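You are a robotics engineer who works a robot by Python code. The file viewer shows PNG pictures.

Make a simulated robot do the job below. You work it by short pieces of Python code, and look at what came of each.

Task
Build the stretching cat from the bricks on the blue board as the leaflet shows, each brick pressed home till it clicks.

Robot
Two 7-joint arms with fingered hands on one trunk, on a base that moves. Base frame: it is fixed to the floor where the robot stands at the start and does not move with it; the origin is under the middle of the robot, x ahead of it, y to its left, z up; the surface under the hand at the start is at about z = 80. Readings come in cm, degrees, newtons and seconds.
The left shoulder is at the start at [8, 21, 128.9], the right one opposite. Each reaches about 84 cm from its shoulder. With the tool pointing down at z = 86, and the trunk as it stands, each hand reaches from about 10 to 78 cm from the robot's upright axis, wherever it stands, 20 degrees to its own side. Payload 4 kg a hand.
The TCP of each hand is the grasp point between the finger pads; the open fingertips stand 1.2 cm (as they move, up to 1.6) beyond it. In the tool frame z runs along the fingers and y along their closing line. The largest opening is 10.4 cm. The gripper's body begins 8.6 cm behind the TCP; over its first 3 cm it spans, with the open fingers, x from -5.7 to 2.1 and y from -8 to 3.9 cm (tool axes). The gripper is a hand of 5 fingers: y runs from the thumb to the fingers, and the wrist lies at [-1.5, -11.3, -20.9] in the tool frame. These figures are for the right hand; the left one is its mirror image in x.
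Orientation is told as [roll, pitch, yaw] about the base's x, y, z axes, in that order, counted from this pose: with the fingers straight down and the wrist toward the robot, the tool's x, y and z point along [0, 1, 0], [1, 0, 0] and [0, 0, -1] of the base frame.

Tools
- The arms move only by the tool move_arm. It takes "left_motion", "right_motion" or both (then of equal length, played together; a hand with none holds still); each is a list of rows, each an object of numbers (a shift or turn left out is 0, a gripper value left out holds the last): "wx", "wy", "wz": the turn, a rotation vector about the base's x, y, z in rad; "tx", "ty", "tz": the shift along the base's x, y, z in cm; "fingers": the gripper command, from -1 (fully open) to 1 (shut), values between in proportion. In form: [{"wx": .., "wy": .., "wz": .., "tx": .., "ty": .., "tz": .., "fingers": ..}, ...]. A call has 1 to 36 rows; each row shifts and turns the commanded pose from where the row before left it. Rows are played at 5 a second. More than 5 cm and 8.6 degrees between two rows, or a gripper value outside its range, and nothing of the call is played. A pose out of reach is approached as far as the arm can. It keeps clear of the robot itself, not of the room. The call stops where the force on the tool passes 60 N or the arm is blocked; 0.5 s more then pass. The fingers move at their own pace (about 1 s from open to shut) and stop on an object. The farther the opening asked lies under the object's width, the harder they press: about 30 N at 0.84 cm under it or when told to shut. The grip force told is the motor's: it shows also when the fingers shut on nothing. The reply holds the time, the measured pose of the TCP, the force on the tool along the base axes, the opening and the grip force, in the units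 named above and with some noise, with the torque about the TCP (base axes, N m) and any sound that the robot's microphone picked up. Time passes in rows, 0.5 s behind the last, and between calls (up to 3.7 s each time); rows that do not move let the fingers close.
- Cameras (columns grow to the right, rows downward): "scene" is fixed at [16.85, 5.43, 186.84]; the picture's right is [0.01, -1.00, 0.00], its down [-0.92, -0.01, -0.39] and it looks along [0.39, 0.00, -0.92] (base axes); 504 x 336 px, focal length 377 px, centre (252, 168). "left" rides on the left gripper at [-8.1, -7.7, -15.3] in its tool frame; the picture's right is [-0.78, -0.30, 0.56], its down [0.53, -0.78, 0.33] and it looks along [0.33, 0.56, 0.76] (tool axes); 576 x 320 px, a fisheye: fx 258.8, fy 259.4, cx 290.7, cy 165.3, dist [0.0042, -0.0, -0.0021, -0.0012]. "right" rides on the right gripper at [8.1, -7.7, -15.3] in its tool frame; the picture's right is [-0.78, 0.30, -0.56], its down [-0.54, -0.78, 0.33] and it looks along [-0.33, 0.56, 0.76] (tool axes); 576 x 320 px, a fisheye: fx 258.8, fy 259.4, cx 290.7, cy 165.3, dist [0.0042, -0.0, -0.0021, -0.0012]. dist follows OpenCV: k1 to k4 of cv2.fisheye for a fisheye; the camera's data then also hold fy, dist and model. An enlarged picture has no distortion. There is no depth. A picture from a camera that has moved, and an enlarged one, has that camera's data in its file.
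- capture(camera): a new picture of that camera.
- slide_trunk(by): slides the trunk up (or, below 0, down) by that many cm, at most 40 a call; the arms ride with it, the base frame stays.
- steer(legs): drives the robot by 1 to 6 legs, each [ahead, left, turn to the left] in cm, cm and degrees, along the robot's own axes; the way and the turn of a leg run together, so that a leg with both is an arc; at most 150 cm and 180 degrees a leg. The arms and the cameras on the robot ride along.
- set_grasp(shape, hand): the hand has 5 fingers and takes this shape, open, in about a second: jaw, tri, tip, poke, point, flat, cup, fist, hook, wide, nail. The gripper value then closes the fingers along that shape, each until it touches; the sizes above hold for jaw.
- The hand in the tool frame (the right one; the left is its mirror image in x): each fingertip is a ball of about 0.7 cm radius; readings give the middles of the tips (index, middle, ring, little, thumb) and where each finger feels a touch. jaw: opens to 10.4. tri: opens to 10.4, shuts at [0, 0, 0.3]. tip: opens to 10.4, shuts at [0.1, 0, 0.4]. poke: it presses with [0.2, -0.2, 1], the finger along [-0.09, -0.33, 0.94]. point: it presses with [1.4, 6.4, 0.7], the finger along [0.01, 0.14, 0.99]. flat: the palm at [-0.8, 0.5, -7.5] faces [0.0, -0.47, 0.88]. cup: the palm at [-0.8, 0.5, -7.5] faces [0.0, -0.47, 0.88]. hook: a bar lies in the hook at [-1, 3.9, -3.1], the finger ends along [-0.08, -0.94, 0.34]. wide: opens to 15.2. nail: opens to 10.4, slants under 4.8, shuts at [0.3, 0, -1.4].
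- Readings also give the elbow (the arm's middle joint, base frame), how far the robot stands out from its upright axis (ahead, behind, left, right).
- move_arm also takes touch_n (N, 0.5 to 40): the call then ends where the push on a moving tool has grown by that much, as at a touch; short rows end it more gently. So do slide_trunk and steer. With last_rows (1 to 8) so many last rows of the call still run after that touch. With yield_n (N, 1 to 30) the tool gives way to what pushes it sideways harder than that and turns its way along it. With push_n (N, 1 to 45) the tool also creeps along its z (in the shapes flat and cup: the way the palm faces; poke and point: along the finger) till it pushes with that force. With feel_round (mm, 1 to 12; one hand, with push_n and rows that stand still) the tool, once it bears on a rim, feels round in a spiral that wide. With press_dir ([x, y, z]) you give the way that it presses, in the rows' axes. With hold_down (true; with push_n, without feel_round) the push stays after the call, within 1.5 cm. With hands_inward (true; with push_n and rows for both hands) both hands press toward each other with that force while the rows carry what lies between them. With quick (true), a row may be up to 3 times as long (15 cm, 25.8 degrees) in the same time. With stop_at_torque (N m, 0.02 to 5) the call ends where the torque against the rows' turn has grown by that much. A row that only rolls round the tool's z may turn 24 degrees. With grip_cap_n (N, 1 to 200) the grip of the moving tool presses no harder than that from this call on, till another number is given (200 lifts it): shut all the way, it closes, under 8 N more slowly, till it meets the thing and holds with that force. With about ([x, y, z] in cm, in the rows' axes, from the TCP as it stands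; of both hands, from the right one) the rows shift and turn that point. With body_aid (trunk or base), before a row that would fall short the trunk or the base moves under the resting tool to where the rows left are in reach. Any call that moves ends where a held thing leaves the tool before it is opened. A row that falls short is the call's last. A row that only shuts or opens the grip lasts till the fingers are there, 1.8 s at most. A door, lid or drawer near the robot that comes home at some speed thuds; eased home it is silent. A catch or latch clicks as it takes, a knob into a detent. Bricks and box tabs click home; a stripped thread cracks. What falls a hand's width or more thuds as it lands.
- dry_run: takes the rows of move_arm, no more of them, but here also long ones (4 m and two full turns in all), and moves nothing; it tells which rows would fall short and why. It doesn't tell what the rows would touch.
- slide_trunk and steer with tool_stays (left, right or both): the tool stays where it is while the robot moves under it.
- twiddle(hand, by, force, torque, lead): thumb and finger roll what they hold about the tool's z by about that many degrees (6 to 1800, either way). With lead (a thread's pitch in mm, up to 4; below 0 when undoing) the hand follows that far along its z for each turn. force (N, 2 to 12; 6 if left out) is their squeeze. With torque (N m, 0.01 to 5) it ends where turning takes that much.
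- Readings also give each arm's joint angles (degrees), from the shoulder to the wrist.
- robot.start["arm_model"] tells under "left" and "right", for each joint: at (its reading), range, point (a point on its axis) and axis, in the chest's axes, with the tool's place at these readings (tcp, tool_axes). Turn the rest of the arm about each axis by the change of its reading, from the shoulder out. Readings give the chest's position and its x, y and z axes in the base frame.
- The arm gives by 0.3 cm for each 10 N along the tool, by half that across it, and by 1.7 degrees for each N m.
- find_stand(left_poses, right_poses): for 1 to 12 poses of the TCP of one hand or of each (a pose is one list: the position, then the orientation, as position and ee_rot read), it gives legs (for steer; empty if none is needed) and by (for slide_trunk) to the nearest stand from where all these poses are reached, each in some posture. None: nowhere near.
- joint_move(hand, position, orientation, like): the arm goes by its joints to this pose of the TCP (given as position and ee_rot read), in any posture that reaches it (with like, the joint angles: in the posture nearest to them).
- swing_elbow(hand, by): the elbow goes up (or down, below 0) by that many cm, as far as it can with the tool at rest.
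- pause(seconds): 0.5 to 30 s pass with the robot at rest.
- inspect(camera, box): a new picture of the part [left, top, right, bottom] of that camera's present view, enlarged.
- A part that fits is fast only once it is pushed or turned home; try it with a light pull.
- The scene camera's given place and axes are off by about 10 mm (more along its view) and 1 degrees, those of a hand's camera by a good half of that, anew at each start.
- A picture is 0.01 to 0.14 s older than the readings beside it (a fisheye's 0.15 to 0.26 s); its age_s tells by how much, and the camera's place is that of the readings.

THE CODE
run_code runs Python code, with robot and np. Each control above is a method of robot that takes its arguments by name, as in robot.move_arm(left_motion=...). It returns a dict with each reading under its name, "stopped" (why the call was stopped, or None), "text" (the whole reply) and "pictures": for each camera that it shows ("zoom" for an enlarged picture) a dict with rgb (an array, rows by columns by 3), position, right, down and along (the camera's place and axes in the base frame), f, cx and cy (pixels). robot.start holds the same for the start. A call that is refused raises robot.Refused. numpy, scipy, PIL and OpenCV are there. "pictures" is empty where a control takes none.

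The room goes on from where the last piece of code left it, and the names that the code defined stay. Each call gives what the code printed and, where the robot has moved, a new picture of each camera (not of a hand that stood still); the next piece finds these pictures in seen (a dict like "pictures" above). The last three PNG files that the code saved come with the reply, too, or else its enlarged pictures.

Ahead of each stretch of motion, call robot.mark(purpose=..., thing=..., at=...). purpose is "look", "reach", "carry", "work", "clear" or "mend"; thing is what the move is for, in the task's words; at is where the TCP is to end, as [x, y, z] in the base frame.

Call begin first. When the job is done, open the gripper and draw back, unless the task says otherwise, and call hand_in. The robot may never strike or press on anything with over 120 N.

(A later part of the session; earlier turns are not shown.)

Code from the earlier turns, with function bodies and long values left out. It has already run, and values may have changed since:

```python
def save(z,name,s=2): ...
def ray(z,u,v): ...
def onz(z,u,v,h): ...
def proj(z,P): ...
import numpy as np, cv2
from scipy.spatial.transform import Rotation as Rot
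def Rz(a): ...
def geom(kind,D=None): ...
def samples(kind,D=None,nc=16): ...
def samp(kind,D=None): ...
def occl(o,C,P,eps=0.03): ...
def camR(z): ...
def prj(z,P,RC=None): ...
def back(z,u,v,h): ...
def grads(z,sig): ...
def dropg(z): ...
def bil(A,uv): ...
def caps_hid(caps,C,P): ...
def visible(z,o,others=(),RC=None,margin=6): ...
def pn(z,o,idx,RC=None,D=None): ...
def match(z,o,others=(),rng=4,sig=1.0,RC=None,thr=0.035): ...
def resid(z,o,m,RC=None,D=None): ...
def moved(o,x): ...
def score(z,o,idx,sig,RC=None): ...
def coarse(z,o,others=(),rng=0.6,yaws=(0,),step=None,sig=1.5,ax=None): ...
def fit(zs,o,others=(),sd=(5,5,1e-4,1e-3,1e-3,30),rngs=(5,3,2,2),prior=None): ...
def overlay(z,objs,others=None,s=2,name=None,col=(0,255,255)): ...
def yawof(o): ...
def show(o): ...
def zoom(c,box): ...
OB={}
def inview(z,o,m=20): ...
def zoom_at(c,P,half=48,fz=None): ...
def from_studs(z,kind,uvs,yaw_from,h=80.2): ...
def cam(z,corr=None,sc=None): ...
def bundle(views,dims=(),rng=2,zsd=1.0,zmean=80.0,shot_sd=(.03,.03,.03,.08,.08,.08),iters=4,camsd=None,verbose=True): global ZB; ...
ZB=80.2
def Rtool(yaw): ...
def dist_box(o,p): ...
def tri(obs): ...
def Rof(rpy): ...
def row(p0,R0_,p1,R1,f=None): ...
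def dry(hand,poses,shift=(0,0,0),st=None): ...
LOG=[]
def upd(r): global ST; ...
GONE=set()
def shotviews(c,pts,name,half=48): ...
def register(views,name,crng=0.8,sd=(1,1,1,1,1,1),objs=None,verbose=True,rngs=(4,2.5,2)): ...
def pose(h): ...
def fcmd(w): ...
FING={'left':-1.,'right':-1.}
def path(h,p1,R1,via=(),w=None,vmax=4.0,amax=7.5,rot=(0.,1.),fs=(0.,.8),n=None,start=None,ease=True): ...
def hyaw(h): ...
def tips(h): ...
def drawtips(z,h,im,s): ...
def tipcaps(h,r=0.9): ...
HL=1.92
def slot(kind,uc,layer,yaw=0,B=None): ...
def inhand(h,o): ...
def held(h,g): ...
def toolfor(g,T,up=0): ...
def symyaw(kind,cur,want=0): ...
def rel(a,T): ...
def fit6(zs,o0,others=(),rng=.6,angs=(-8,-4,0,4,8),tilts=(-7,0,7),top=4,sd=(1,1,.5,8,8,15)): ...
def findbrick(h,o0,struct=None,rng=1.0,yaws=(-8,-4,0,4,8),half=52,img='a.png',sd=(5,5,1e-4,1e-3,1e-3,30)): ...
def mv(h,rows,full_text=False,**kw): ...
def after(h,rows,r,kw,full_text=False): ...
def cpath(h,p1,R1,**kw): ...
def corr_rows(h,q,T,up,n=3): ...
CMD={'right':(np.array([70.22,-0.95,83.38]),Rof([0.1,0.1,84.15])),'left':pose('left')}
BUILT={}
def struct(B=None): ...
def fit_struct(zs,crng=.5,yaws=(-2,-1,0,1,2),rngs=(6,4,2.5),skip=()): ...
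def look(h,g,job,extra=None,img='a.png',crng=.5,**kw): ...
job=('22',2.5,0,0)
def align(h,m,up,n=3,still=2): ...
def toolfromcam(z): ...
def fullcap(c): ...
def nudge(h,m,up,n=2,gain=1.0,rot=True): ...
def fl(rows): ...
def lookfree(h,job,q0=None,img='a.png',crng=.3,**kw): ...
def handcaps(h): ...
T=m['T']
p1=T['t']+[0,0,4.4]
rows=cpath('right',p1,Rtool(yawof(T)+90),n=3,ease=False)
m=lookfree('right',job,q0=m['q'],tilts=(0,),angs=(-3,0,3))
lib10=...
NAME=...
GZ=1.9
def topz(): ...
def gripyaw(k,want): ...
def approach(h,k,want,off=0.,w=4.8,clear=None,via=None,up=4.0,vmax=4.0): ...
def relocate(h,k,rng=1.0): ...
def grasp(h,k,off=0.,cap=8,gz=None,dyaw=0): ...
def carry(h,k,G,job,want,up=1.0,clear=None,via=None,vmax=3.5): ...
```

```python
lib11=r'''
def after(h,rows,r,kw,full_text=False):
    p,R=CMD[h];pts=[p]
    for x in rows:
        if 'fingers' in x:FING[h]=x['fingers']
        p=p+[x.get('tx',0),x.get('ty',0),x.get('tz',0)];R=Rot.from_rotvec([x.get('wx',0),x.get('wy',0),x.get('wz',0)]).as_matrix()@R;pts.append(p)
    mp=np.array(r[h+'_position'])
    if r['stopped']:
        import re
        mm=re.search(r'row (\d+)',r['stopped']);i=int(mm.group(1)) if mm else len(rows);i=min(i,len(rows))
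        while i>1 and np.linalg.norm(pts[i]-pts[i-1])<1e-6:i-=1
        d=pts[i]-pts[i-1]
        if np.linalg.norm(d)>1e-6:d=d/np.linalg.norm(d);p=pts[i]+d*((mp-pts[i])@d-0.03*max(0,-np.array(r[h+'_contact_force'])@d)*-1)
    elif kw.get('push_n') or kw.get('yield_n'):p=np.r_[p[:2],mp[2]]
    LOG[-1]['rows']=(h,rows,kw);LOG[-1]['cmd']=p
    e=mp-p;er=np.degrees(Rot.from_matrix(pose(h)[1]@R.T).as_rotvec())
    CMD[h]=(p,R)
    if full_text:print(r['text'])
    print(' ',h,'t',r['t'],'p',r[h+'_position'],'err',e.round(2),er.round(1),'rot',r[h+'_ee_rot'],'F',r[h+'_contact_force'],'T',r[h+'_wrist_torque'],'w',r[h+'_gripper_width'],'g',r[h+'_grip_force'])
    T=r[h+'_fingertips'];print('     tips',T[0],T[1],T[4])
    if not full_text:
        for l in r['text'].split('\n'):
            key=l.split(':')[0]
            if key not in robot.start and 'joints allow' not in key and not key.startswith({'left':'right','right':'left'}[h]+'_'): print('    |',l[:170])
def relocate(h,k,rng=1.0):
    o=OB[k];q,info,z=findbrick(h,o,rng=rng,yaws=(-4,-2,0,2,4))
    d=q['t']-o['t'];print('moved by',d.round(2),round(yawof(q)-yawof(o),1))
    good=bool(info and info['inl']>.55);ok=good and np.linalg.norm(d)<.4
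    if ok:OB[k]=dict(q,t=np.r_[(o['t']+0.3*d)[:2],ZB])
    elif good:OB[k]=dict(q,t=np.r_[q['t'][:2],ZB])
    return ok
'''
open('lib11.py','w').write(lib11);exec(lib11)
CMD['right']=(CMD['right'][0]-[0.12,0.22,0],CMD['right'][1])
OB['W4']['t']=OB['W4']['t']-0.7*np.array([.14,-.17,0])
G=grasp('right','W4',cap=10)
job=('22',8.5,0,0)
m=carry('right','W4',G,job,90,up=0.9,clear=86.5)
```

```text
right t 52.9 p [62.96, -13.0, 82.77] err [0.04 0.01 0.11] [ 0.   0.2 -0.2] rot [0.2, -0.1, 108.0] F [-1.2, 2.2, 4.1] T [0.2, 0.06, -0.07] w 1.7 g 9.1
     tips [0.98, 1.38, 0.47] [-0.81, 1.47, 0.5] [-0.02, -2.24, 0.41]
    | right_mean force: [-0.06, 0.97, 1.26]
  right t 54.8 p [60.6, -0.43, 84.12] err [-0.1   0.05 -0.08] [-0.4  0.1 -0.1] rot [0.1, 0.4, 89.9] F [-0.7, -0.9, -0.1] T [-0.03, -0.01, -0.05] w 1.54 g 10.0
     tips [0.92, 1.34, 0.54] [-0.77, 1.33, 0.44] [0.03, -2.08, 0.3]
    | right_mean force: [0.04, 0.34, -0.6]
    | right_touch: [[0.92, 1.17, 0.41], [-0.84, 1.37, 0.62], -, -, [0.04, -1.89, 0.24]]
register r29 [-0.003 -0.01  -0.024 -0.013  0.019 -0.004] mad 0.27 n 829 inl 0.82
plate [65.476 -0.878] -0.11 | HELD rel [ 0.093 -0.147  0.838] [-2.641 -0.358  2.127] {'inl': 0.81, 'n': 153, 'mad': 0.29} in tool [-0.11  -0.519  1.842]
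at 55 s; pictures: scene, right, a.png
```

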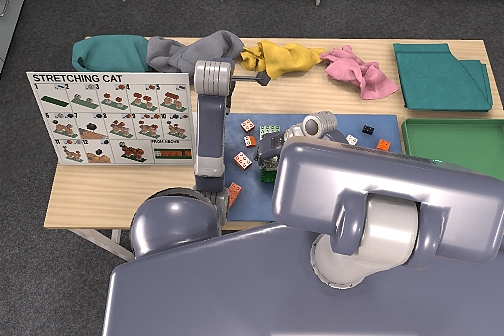

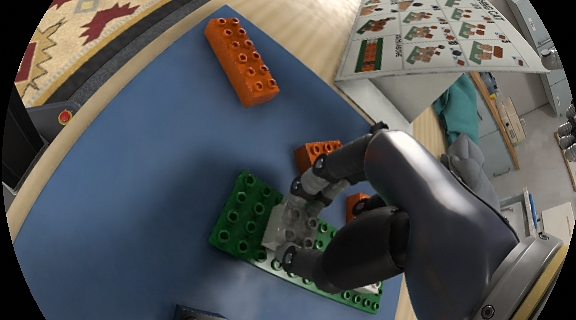

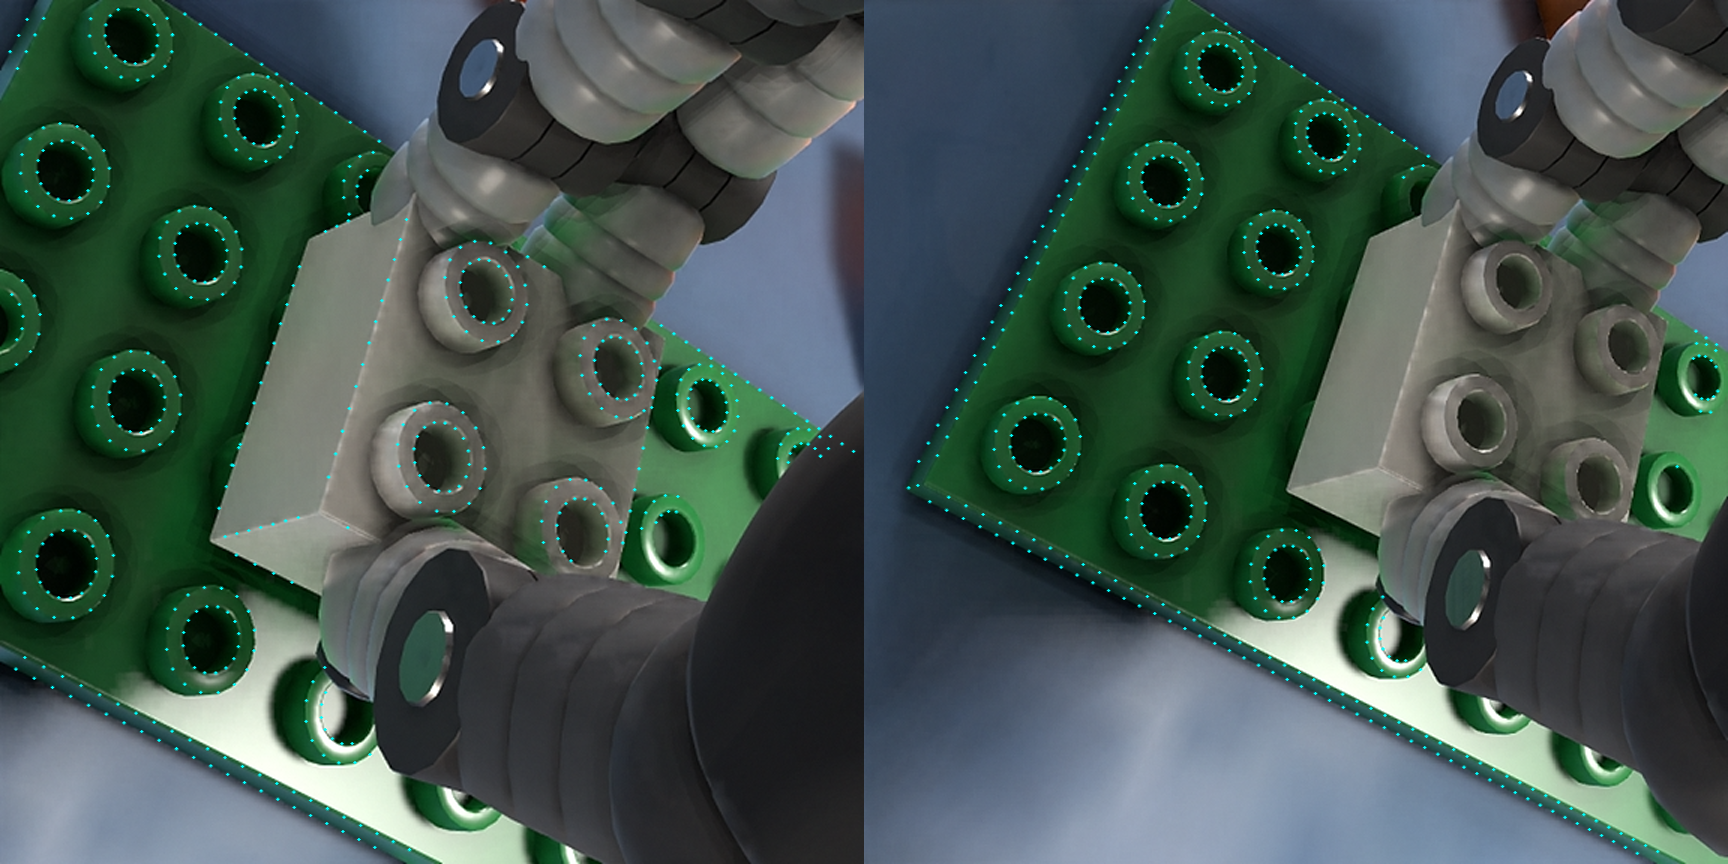

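```python
def seat(h,m,job,k,touch=4,depth=0.15,img='a.png'):
    robot.mark(purpose='work',thing=NAME[k[0]],at=toolfor(m['g'],m['T'])[0].tolist())
    n=int(round((0.62-depth)/0.12))
    r=mv(h,fl(nudge(h,m,0.62,n=2)+[{'tz':-0.12}]*n+[{}]),touch_n=touch)
    return look(h,m['g'],job,crng=.3,tilts=(0,),angs=(-3,0,3),img=img)
m=seat('right',m,job,'W4')
```

```text
right t 56.4 p [60.67, -0.32, 83.72] err [0.04 0.09 0.19] [-0.  0. -0.] rot [0.5, -2.6, 87.8] F [0.2, 2.7, 3.8] T [0.14, -0.01, -0.04] w 1.5 g 10.1
     tips [0.92, 1.48, 0.51] [-0.87, 1.5, 0.47] [0.03, -2.08, 0.3]
register r30 [ 0.004 -0.012  0.001 -0.033 -0.014 -0.013] mad 0.32 n 779 inl 0.81
plate [65.541 -0.898] -0.32 | HELD rel [-0.009 -0.023  0.358] [-0.122  0.415 -0.21 ] {'inl': 0.82, 'n': 157, 'mad': 0.26} in tool [-0.071 -0.532  1.82 ]
at 56 s; pictures: scene, right, a.png
```

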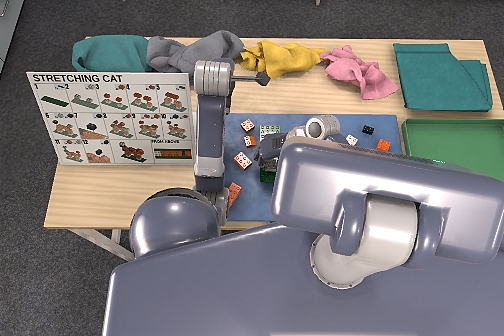

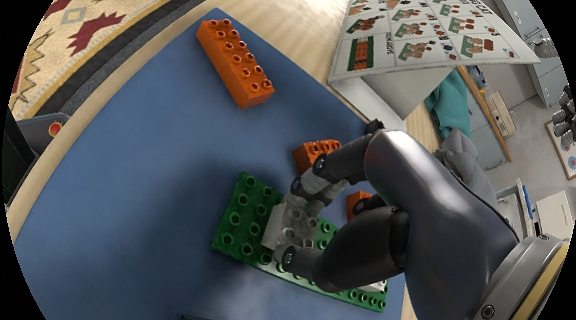

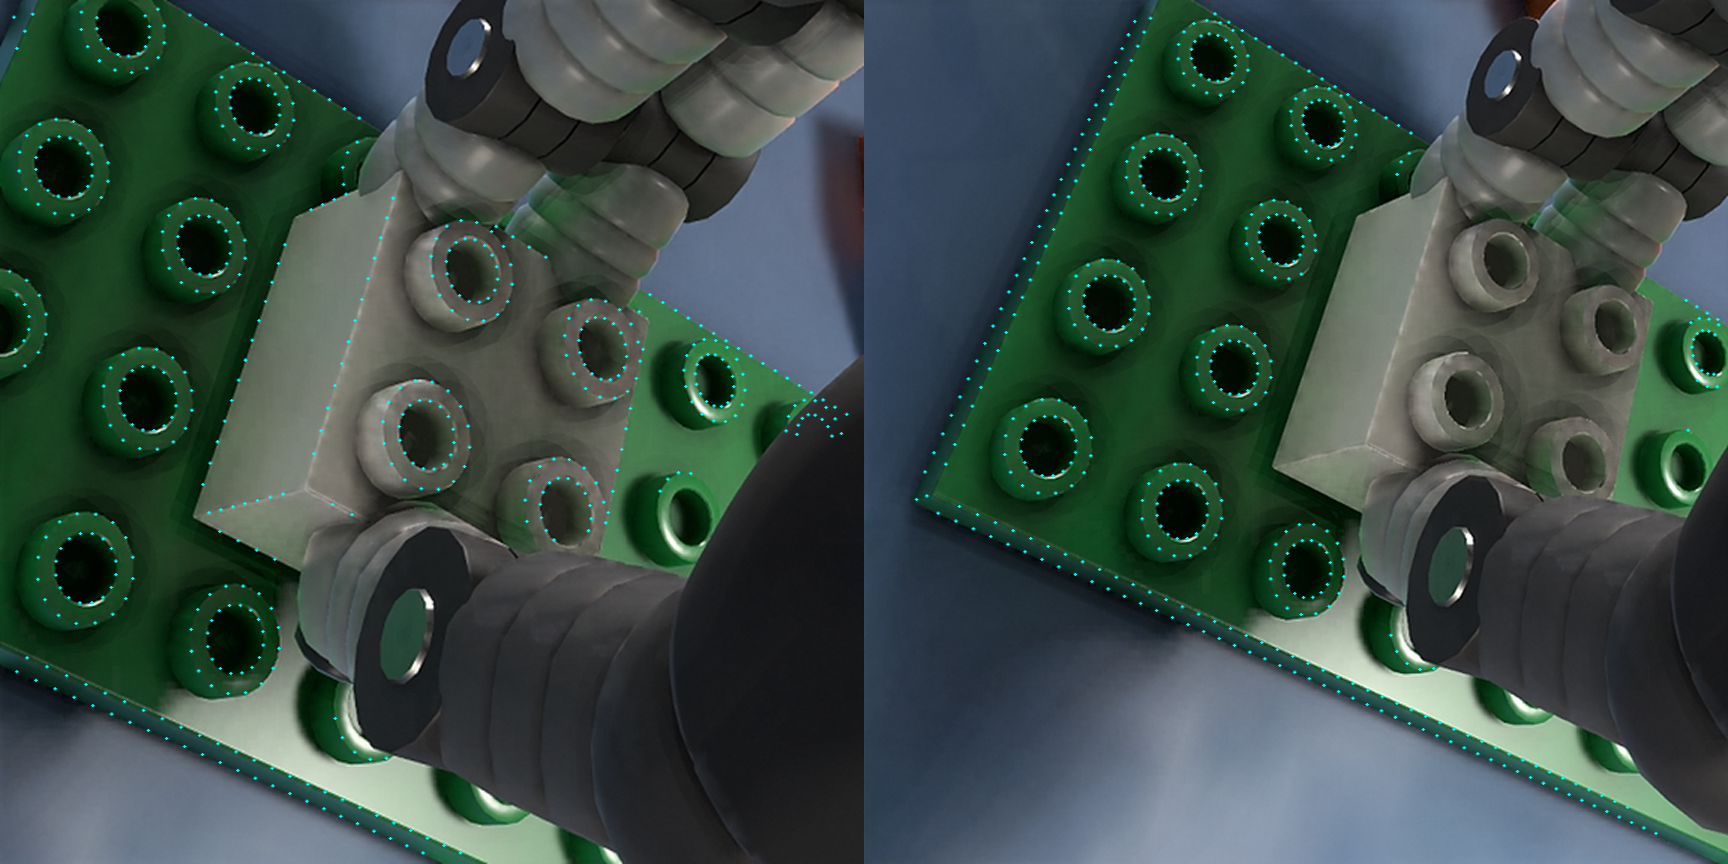

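```python
def heard(r): return [l for l in r['text'].split('\n') if l.startswith('heard')]
def push(h,depth,touch,step=0.2,lat=0.15):
    n=int(np.ceil(depth/step));s=1 if h=='right' else -1
    return mv(h,fl([{'tz':-depth/n,'ty':-s*lat*depth/n}]*n),touch_n=touch)
r=push('right',0.9,12)
m=look('right',m['g'],job,crng=.3,tilts=(0,),angs=(-3,0,3))
```

```text
right t 57.9 p [60.64, -0.45, 82.99] err [0.01 0.1  0.36] [-0.1 -0.1  0.1] rot [0.3, -2.5, 87.9] F [0.6, 3.0, 9.9] T [0.32, 0.01, 0.08] w 1.5 g 9.9
     tips [0.79, 1.42, 0.53] [-0.89, 1.45, 0.56] [-0.18, -2.03, 0.32]
register r31 [ 0.014 -0.02  -0.018 -0.044 -0.042 -0.03 ] mad 0.33 n 751 inl 0.84
plate [65.325 -0.843] -0.78 | HELD rel [-0.005 -0.021  0.223] [ 0.52  -0.848  0.241] {'inl': 0.87, 'n': 181, 'mad': 0.26} in tool [-0.019 -0.418  1.211]
at 58 s; pictures: scene, right, a.png
```

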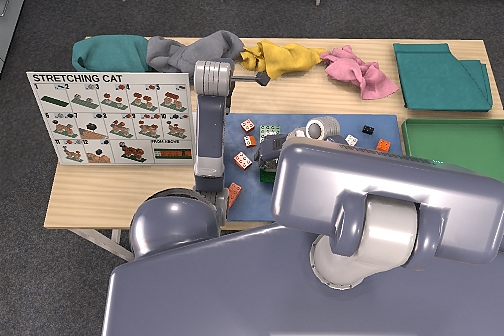

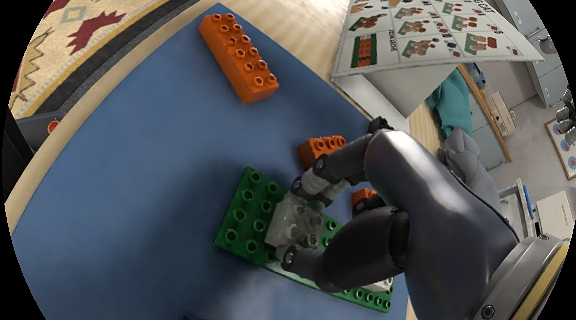

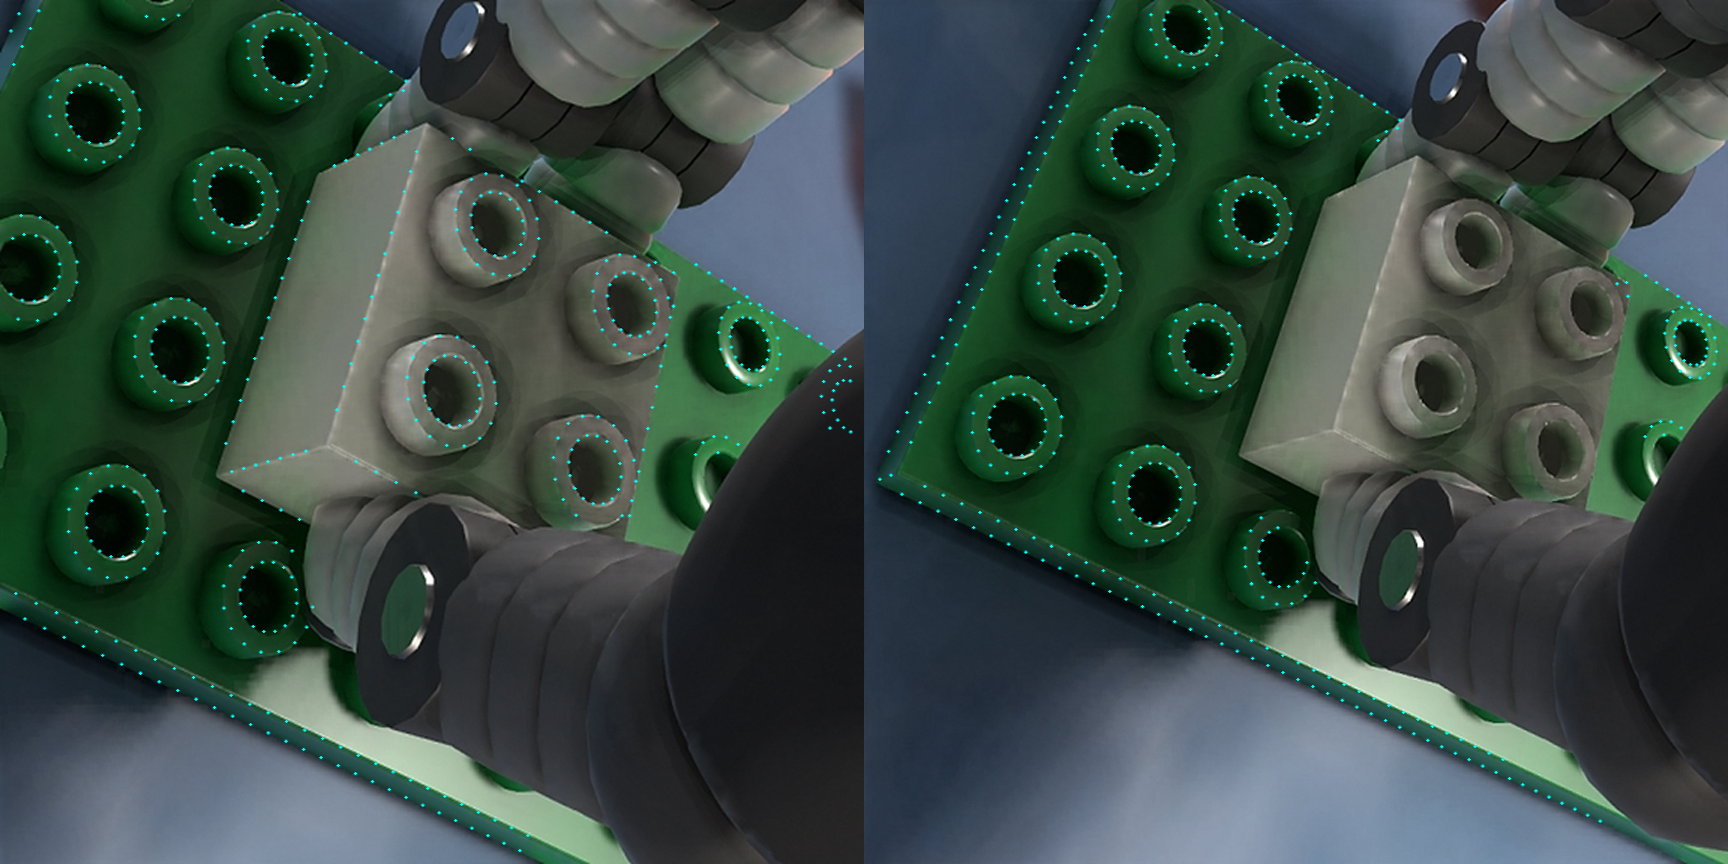

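```python
def toppose(m,dx=0,dy=0,h=4.4):
    T=m['T'];B=OB['B'];return T['t']+B['R']@np.array([dx,dy,h])
def release_and_top(h,m,job,dx=0,unload=0.0,w=4.6,wp=0.7,top=HL,yaw=None):
    s=1 if h=='right' else -1
    rows=([{'tz':unload}] if unload else [])+[{'fingers':fcmd(w)}]
    p0,R0_=CMD[h];p0=p0+[0,0,unload];T=m['T'];hz=top+0.45+0.75+0.35
    pa=np.r_[p0[:2],T['t'][2]+hz+1.15];pb=toppose(m,dx,0,hz+0.9);Rb=Rtool(yawof(OB['B'])+90*s if yaw is None else yaw)
    rows+=path(h,pa,R0_,n=3,start=(p0,R0_))
    r2=path(h,pb,Rb,n=3,ease=False,start=(pa,R0_));r2[1]['fingers']=fcmd(wp)
    return mv(h,rows+r2)
r=release_and_top('right',m,job,unload=0.35)
m=lookfree('right',job,q0=m['q'],tilts=(-5,0,5),angs=(-3,0,3))
```

```text
right t 60.6 p [60.59, -0.77, 85.79] err [ 0.06 -0.    0.04] [-0.5  0.  -0. ] rot [0.0, 0.5, 89.2] F [0.2, 0.1, 0.1] T [-0.03, 0.03, -0.03] w 1.51 g 7.2
     tips [0.81, 1.38, 0.37] [-0.88, 1.4, 0.42] [0.02, -1.36, 0.1]
register r32 [-0.009  0.003 -0.067  0.041  0.058  0.029] mad 0.35 n 1086 inl 0.79
plate [65.324 -0.94 ] -1.62 | HELD rel [-0.019 -0.012  0.309] [ 5.593  2.013 -0.267] {'inl': 0.85, 'n': 146, 'mad': 0.21} in tool [-0.081 -0.047  3.966]
   tips on brick [[-0.93, 1.43, 3.89], [0.76, 1.47, 3.84], [-0.1, -1.3, 4.18]]
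at 61 s; pictures: scene, right, a.png
```

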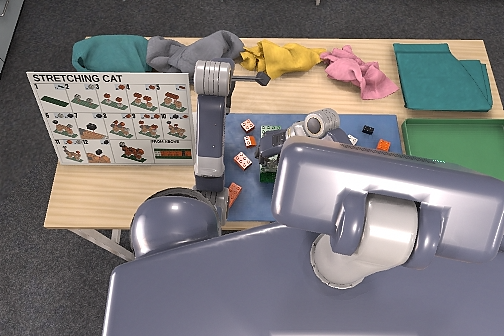

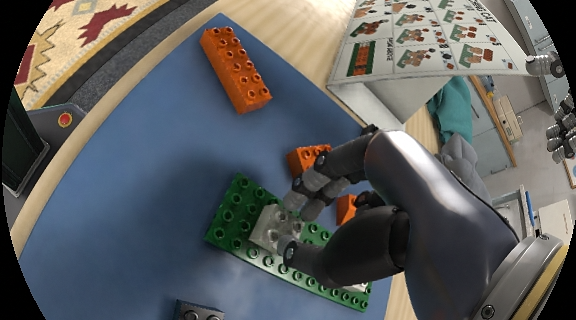

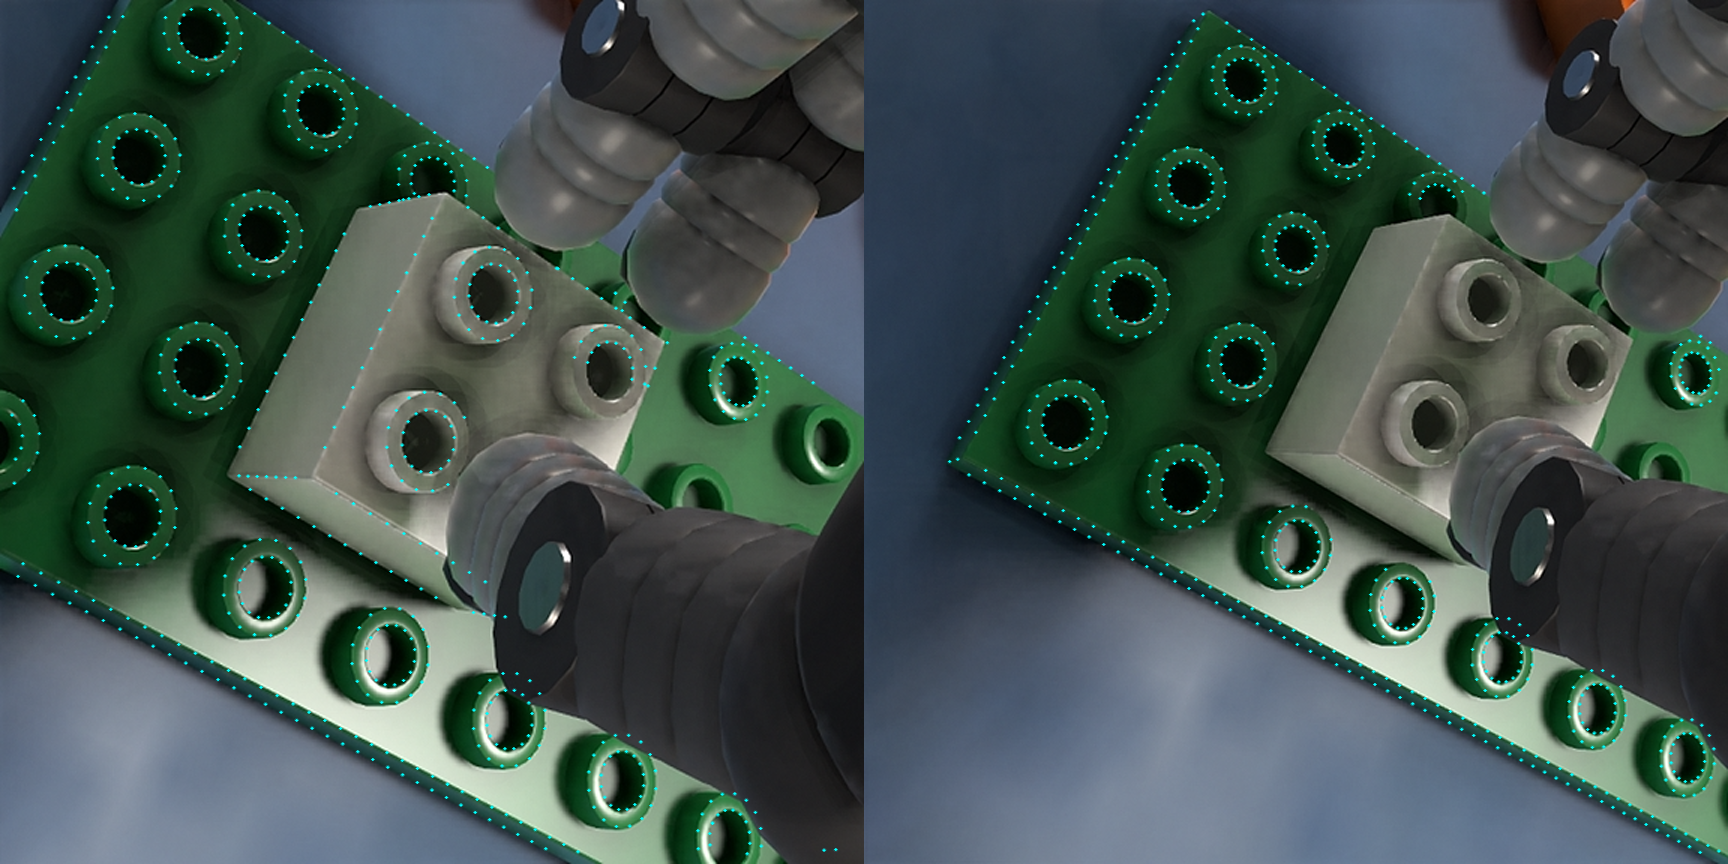

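```python
def press(h,gap=0.55,depth=1.6,touch=16,lat=0.1):
    s=1 if h=='right' else -1;n=int(np.ceil(depth/0.22))
    return mv(h,fl([{'tz':-gap/2}]*2+[{'tz':-depth/n,'ty':-s*lat*depth/n}]*n),touch_n=touch)
r=press('right')
m=lookfree('right',job,q0=slot(*job),tilts=(0,),angs=(0,))
```

```text
right t 63.2 p [60.7, -0.53, 84.48] err [0.17 0.4  0.88] [ 0.3 -0.5  0.1] rot [-0.5, -0.3, 89.3] F [-0.5, 2.8, 20.7] T [0.14, -0.09, 0.16] w 0.83 g 7.3
     tips [0.82, 0.65, 0.36] [-0.87, 0.71, -0.01] [0.07, -0.35, 0.13]
    | heard: click
register r33 [ 0.015  0.01  -0.014  0.034 -0.035  0.019] mad 0.37 n 971 inl 0.72
plate [65.385 -0.861] -1.44 | HELD rel [ 0.006 -0.016  0.002] [-0.369 -0.013 -0.256] {'inl': 0.72, 'n': 77, 'mad': 0.18} in tool [-0.004 -0.231  3.053]
   tips on brick [[-0.85, 0.84, 2.69], [0.83, 0.93, 3.08], [-0.09, -0.15, 2.92]]
at 63 s; pictures: scene, right, a.png
```

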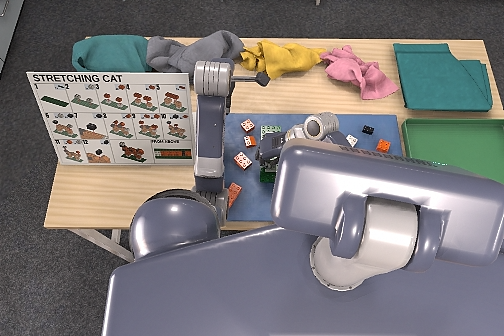

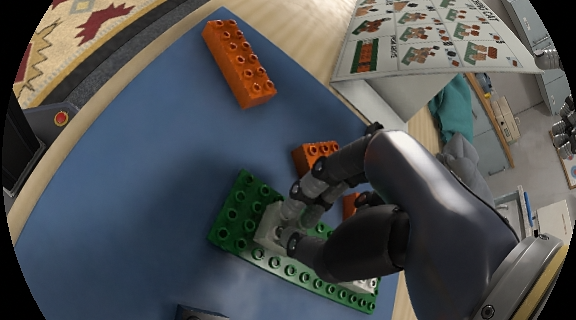

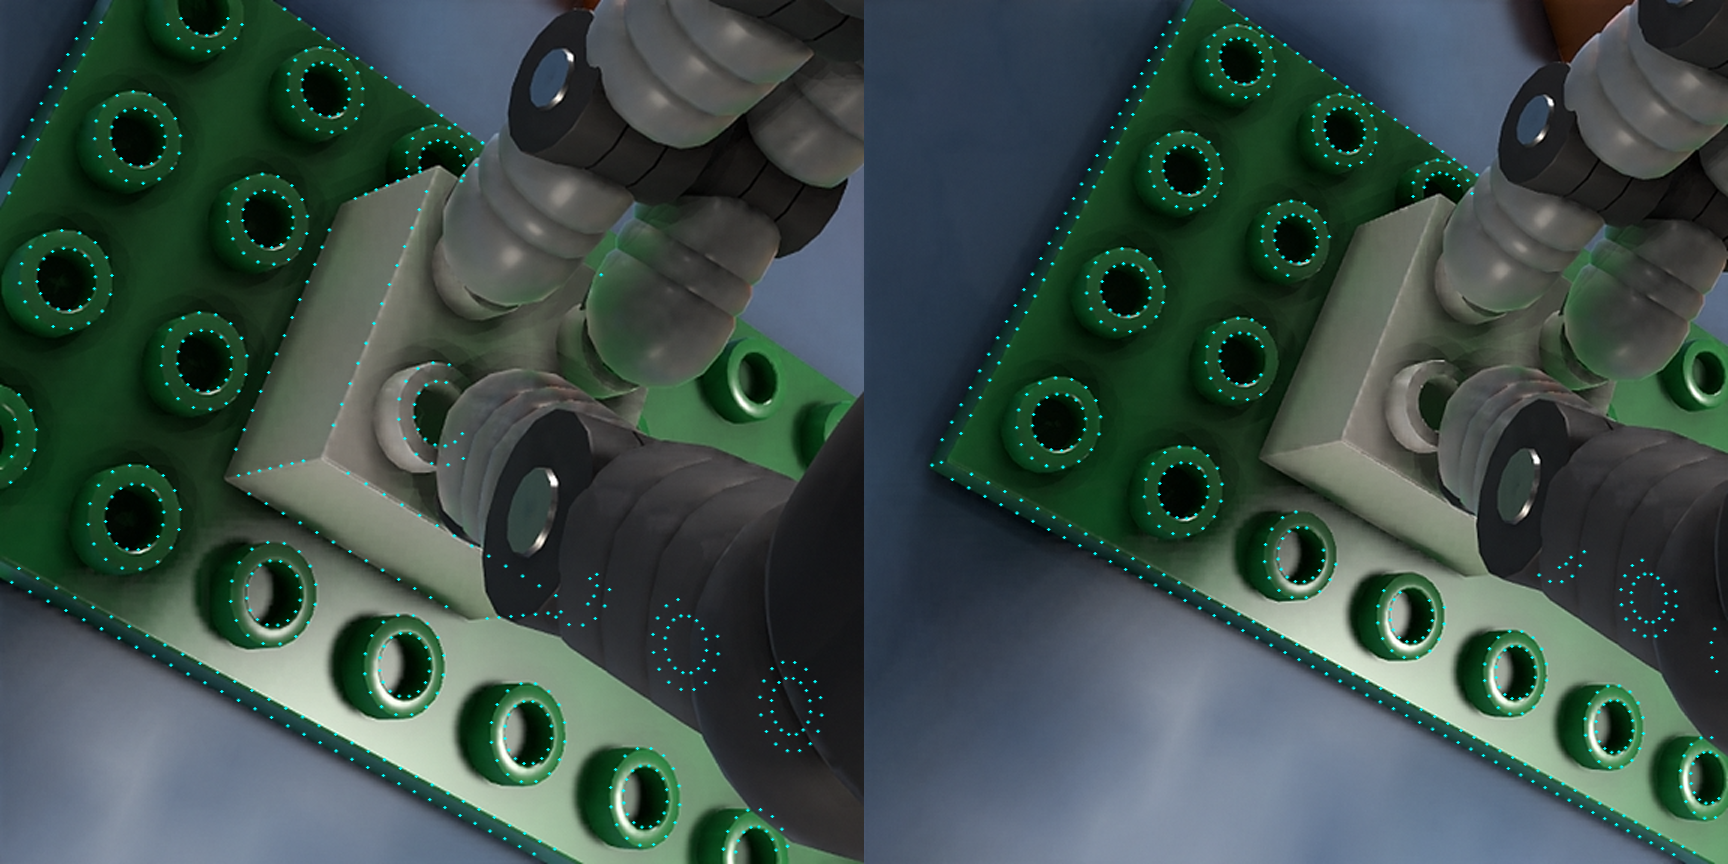

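```python
BUILT['W4']=('22',8.5,0,0)
def approach(h,k,want,off=0.,w=4.8,clear=None,via=None,up=4.0,vmax=4.0,lift=None):
    o=OB[k];y=gripyaw(k,want);g=o['t']+o['R'][:,0]*off+[0,0,GZ];p1=g+[0,0,up];p0=CMD[h][0];pm=pose(h)[0]
    zc=clear or max(pm[2]+2.0,p1[2]+1.0)
    if via is None:
        d=p1-p0;d[2]=0;L=np.linalg.norm(d);e=d/L
        via=[np.r_[p0[:2],zc]]+([np.r_[(p1-e*min(2.5,L/3))[:2],max(p1[2]+1.5,zc-3)]] if L>6 else [])
    robot.mark(purpose='reach',thing=NAME[k[0]],at=g.tolist())
    rows=cpath(h,p1,Rtool(y),via=via,w=w,fs=(.3,.8),rot=(.2,.95),vmax=vmax)
    r=mv(h,rows+[{}])
    return relocate(h,k)
ok=approach('right','O2',90,clear=88.5)
if ok:
    G=grasp('right','O2',cap=8)
    job=('22',2.5,1,0)
    m=carry('right','O2',G,job,90,up=0.9)
```

```text
right t 66.1 p [74.24, -17.62, 86.72] err [-0.09  0.01  0.06] [ 0.  -0.1 -0.3] rot [-0.1, 0.0, 95.3] F [0.4, 0.3, 0.2] T [-0.03, 0.02, 0.0] w 4.66 g 0.0
     tips [0.94, 3.1, 0.41] [-0.93, 3.12, 0.38] [0.04, -3.24, 0.41]
found 22 t=[ 74.439 -17.557  80.763] rpy=[0.   0.   5.75] 0.69 {'inl': 0.93, 'n': 211, 'mad': 0.23}
moved by [ 0.11  0.07 -0.  ] 0.2
  right t 68.7 p [74.16, -17.48, 82.66] err [-0.2   0.13 -0.  ] [-0.  0. -0.] rot [0.0, 0.0, 95.7] F [-0.8, 3.7, 6.0] T [0.16, 0.04, -0.04] w 1.7 g 1.4
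     tips [0.89, 1.57, 0.51] [-0.86, 1.58, 0.47] [0.0, -2.34, 0.4]
    | right_mean force: [0.0, 0.73, 1.37]
  right t 71.7 p [70.28, -0.74, 86.0] err [ 0.09 -0.01 -0.12] [-0.3  0.3  0. ] rot [0.3, 0.3, 88.6] F [0.2, -0.1, -0.2] T [-0.02, -0.01, 0.02] w 1.65 g 8.2
     tips [0.87, 1.43, 0.41] [-0.82, 1.52, 0.34] [0.0, -2.1, 0.32]
    | right_mean force: [0.08, 0.04, -0.23]
    | right_touch: [[0.99, 1.34, 0.44], [-0.63, 1.19, 0.78], -, -, [0.1, -1.9, 0.3]]
register r34 [-0.029  0.023  0.033  0.047  0.054 -0.017] mad 0.29 n 1195 inl 0.84
plate [65.496 -1.104] 0.12 | HELD rel [0.102 0.137 0.817] [-0.556  0.249  0.245] {'inl': 0.87, 'n': 165, 'mad': 0.24} in tool [-0.104 -0.401  1.791]
at 72 s; pictures: scene, right, a.png
```

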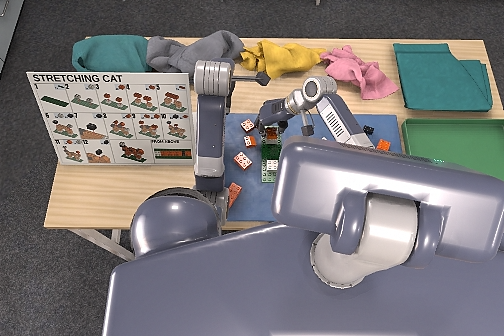

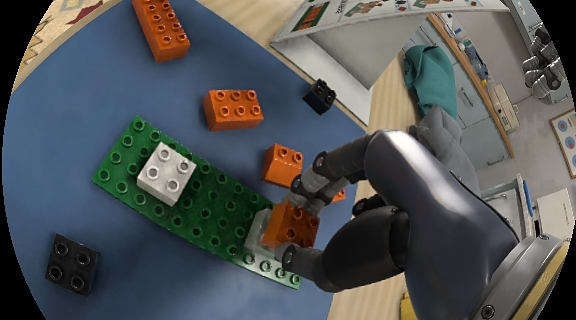

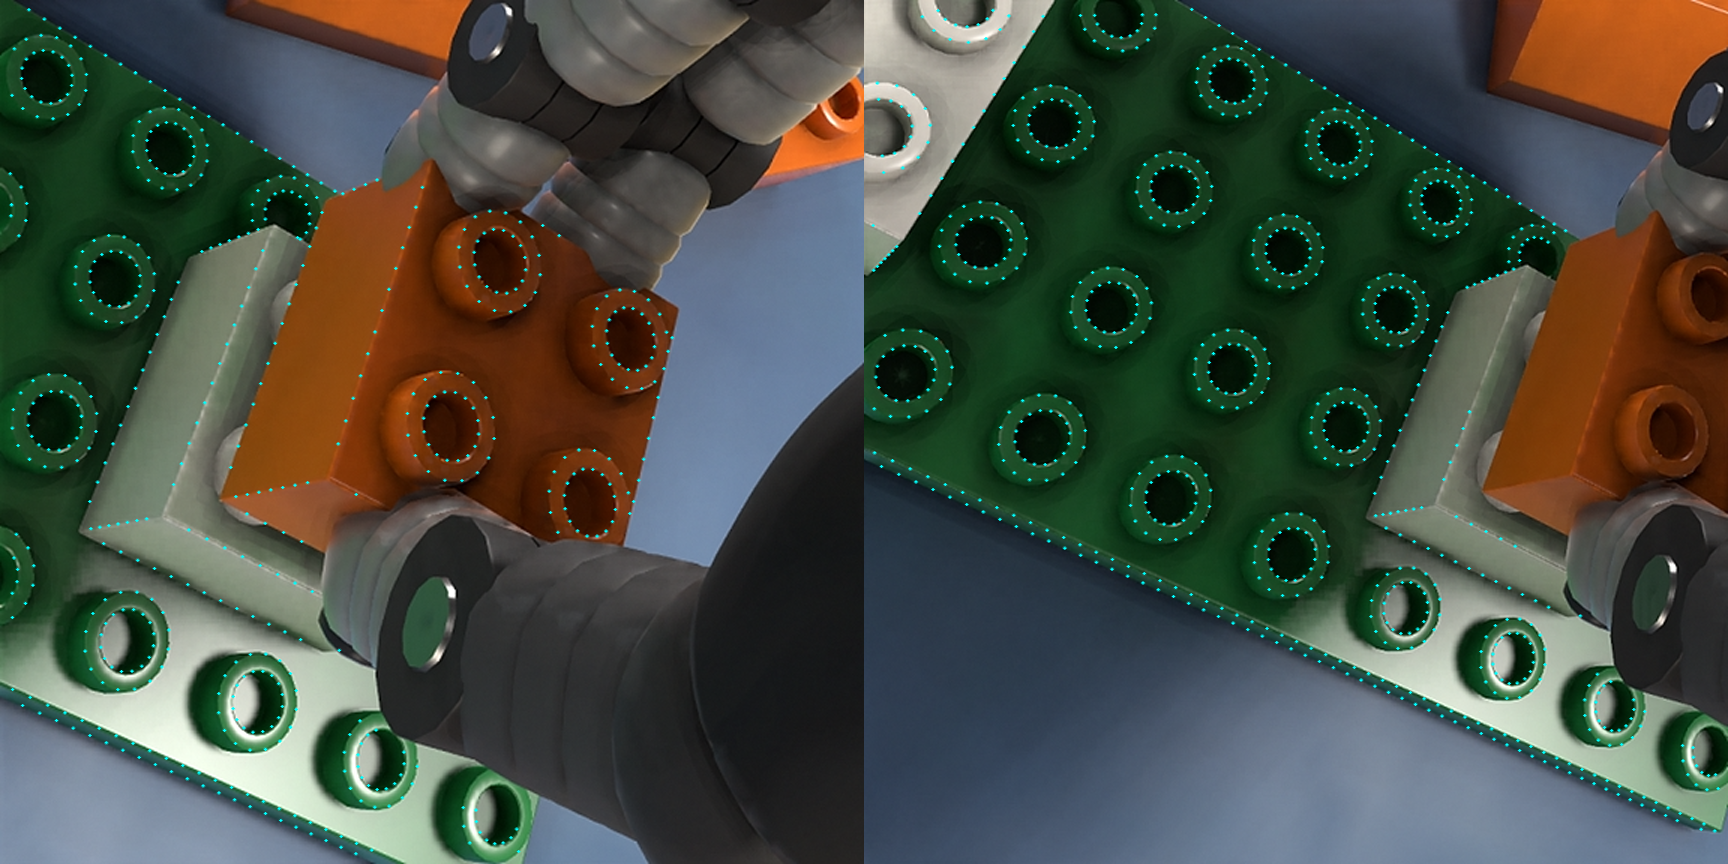

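```python
def engaged(m,zmax=0.42): return m['info']['inl']>.55 and np.hypot(*m['d'][:2])<0.075 and m['d'][2]<zmax and abs(m['a'][2])<1.6
def home(m): return m['info']['inl']>.5 and np.abs(m['d']).max()<0.07 and np.abs(m['a']).max()<1.3
def release_and_top(h,m,job,dx=0,unload=0.0,w=4.6,wp=0.7,top=HL,yaw=None):
    s=1 if h=='right' else -1
    rows=([{'tz':unload}] if unload else [])+[{'fingers':fcmd(w)}]
    p0,R0_=CMD[h];p0=p0+[0,0,unload];T=m['T'];hz=top+0.45+0.75+0.35
    pa=np.r_[p0[:2],T['t'][2]+hz+1.15];pb=toppose(m,dx,0,hz+0.9);Rb=Rtool(yawof(OB['B'])+90*s if yaw is None else yaw)
    rows+=path(h,pa,R0_,n=3,start=(p0,R0_))
    r2=path(h,pb,Rb,n=4,ease=False,start=(pa,R0_));r2[0]['fingers']=fcmd(wp)
    return mv(h,rows+r2)
def finish(h,m,job,k,dx=0,touch=16,depth=1.5,top=HL,**kw):
    r=release_and_top(h,m,job,dx=dx,top=top,**kw)
    m=lookfree(h,job,q0=m['q'],tilts=(-5,0,5),angs=(-3,0,3),img='b.png')
    if not engaged(m,0.45):print('NOT SEATED');return m,False
    r=press(h,touch=touch,depth=depth)
    m=lookfree(h,job,q0=slot(*job),tilts=(0,),angs=(0,))
    ok=bool(heard(r)) and home(m)
    if ok:BUILT[k]=job
    print('HOME' if ok else 'CHECK',heard(r));return m,ok
m=seat('right',m,job,'O2',touch=5,depth=0.02,img='c.png')
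if engaged(m): m,ok=finish('right',m,job,'O2')
```

```text
right t 74.0 p [70.07, -0.85, 85.54] err [-0.01  0.04  0.  ] [-0.2  0.1 -0.2] rot [-0.1, -0.4, 88.1] F [-0.6, 0.3, -0.4] T [0.0, -0.03, 0.0] w 1.72 g 8.2
     tips [0.87, 1.43, 0.41] [-0.81, 1.54, 0.4] [0.0, -2.1, 0.32]
    | right_touch: [[0.92, 1.22, 0.44], [-0.53, 1.3, 0.85], -, -, [-0.01, -1.88, 0.3]]
    | stopped in row 8 (right hand): the force on the tool changed by as much as was asked; the commanded pose now lies on the row's line, as far along as the tool got
register r35 [-0.033  0.02   0.078  0.019  0.035 -0.046] mad 0.3 n 1107 inl 0.84
plate [65.315 -1.164] -0.15 | HELD rel [0.019 0.003 0.307] [ 0.119 -0.044 -0.001] {'inl': 0.87, 'n': 166, 'mad': 0.23} in tool [-0.086 -0.382  1.783]
  right t 77.1 p [69.96, -1.17, 87.65] err [-0.13  0.04 -0.12] [ 0.1 -0.  -0.2] rot [0.0, -0.1, 89.6] F [-0.6, -0.4, -0.1] T [0.02, -0.01, -0.01] w 0.83 g 0.1
     tips [0.8, 0.87, 0.41] [-0.89, 0.98, 0.32] [0.08, -1.0, 0.09]
register r36 [-0.056  0.021  0.123 -0.01   0.063 -0.022] mad 0.32 n 1389 inl 0.84
plate [65.353 -1.151] -0.01 | HELD rel [ 0.013 -0.005  0.32 ] [ 0.219 -0.107 -0.077] {'inl': 0.86, 'n': 111, 'mad': 0.24} in tool [-0.068  0.026  3.927]
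   tips on brick [[-0.86, 0.85, 3.83], [0.83, 0.95, 3.93], [-0.14, -1.02, 4.16]]
  right t 79.4 p [70.25, -1.13, 86.98] err [0.16 0.1  0.04] [ 0.4 -0.  -0.2] rot [0.0, -0.4, 89.6] F [-0.6, -0.5, 1.7] T [0.03, 0.01, -0.03] w 0.83 g 8.3
     tips [0.82, 1.06, 0.27] [-0.8, 0.8, 0.2] [0.19, -0.7, 0.26]
    | right_touch: [[0.97, 1.0, 1.13], -, -, -, [-0.17, -0.78, 0.94]]
    | stopped in row 9 (right hand): the force on the tool changed by as much as was asked; the commanded pose now lies on the row's line, as far along as the tool got
register r37 [-0.054  0.023 -0.053  0.084  0.169 -0.009] mad 0.32 n 1354 inl 0.84
plate [65.229 -1.369] -0.12 | HELD rel [ 0.014 -0.005  0.119] [-5.054  0.38  -0.143] {'inl': 0.75, 'n': 88, 'mad': 0.25} in tool [ 0.042 -0.149  3.373]
   tips on brick [[-0.76, 1.18, 3.23], [0.86, 0.92, 3.3], [-0.14, -0.58, 3.23]]
CHECK []
at 79 s; pictures: scene, right, c.png, b.png, a.png
```

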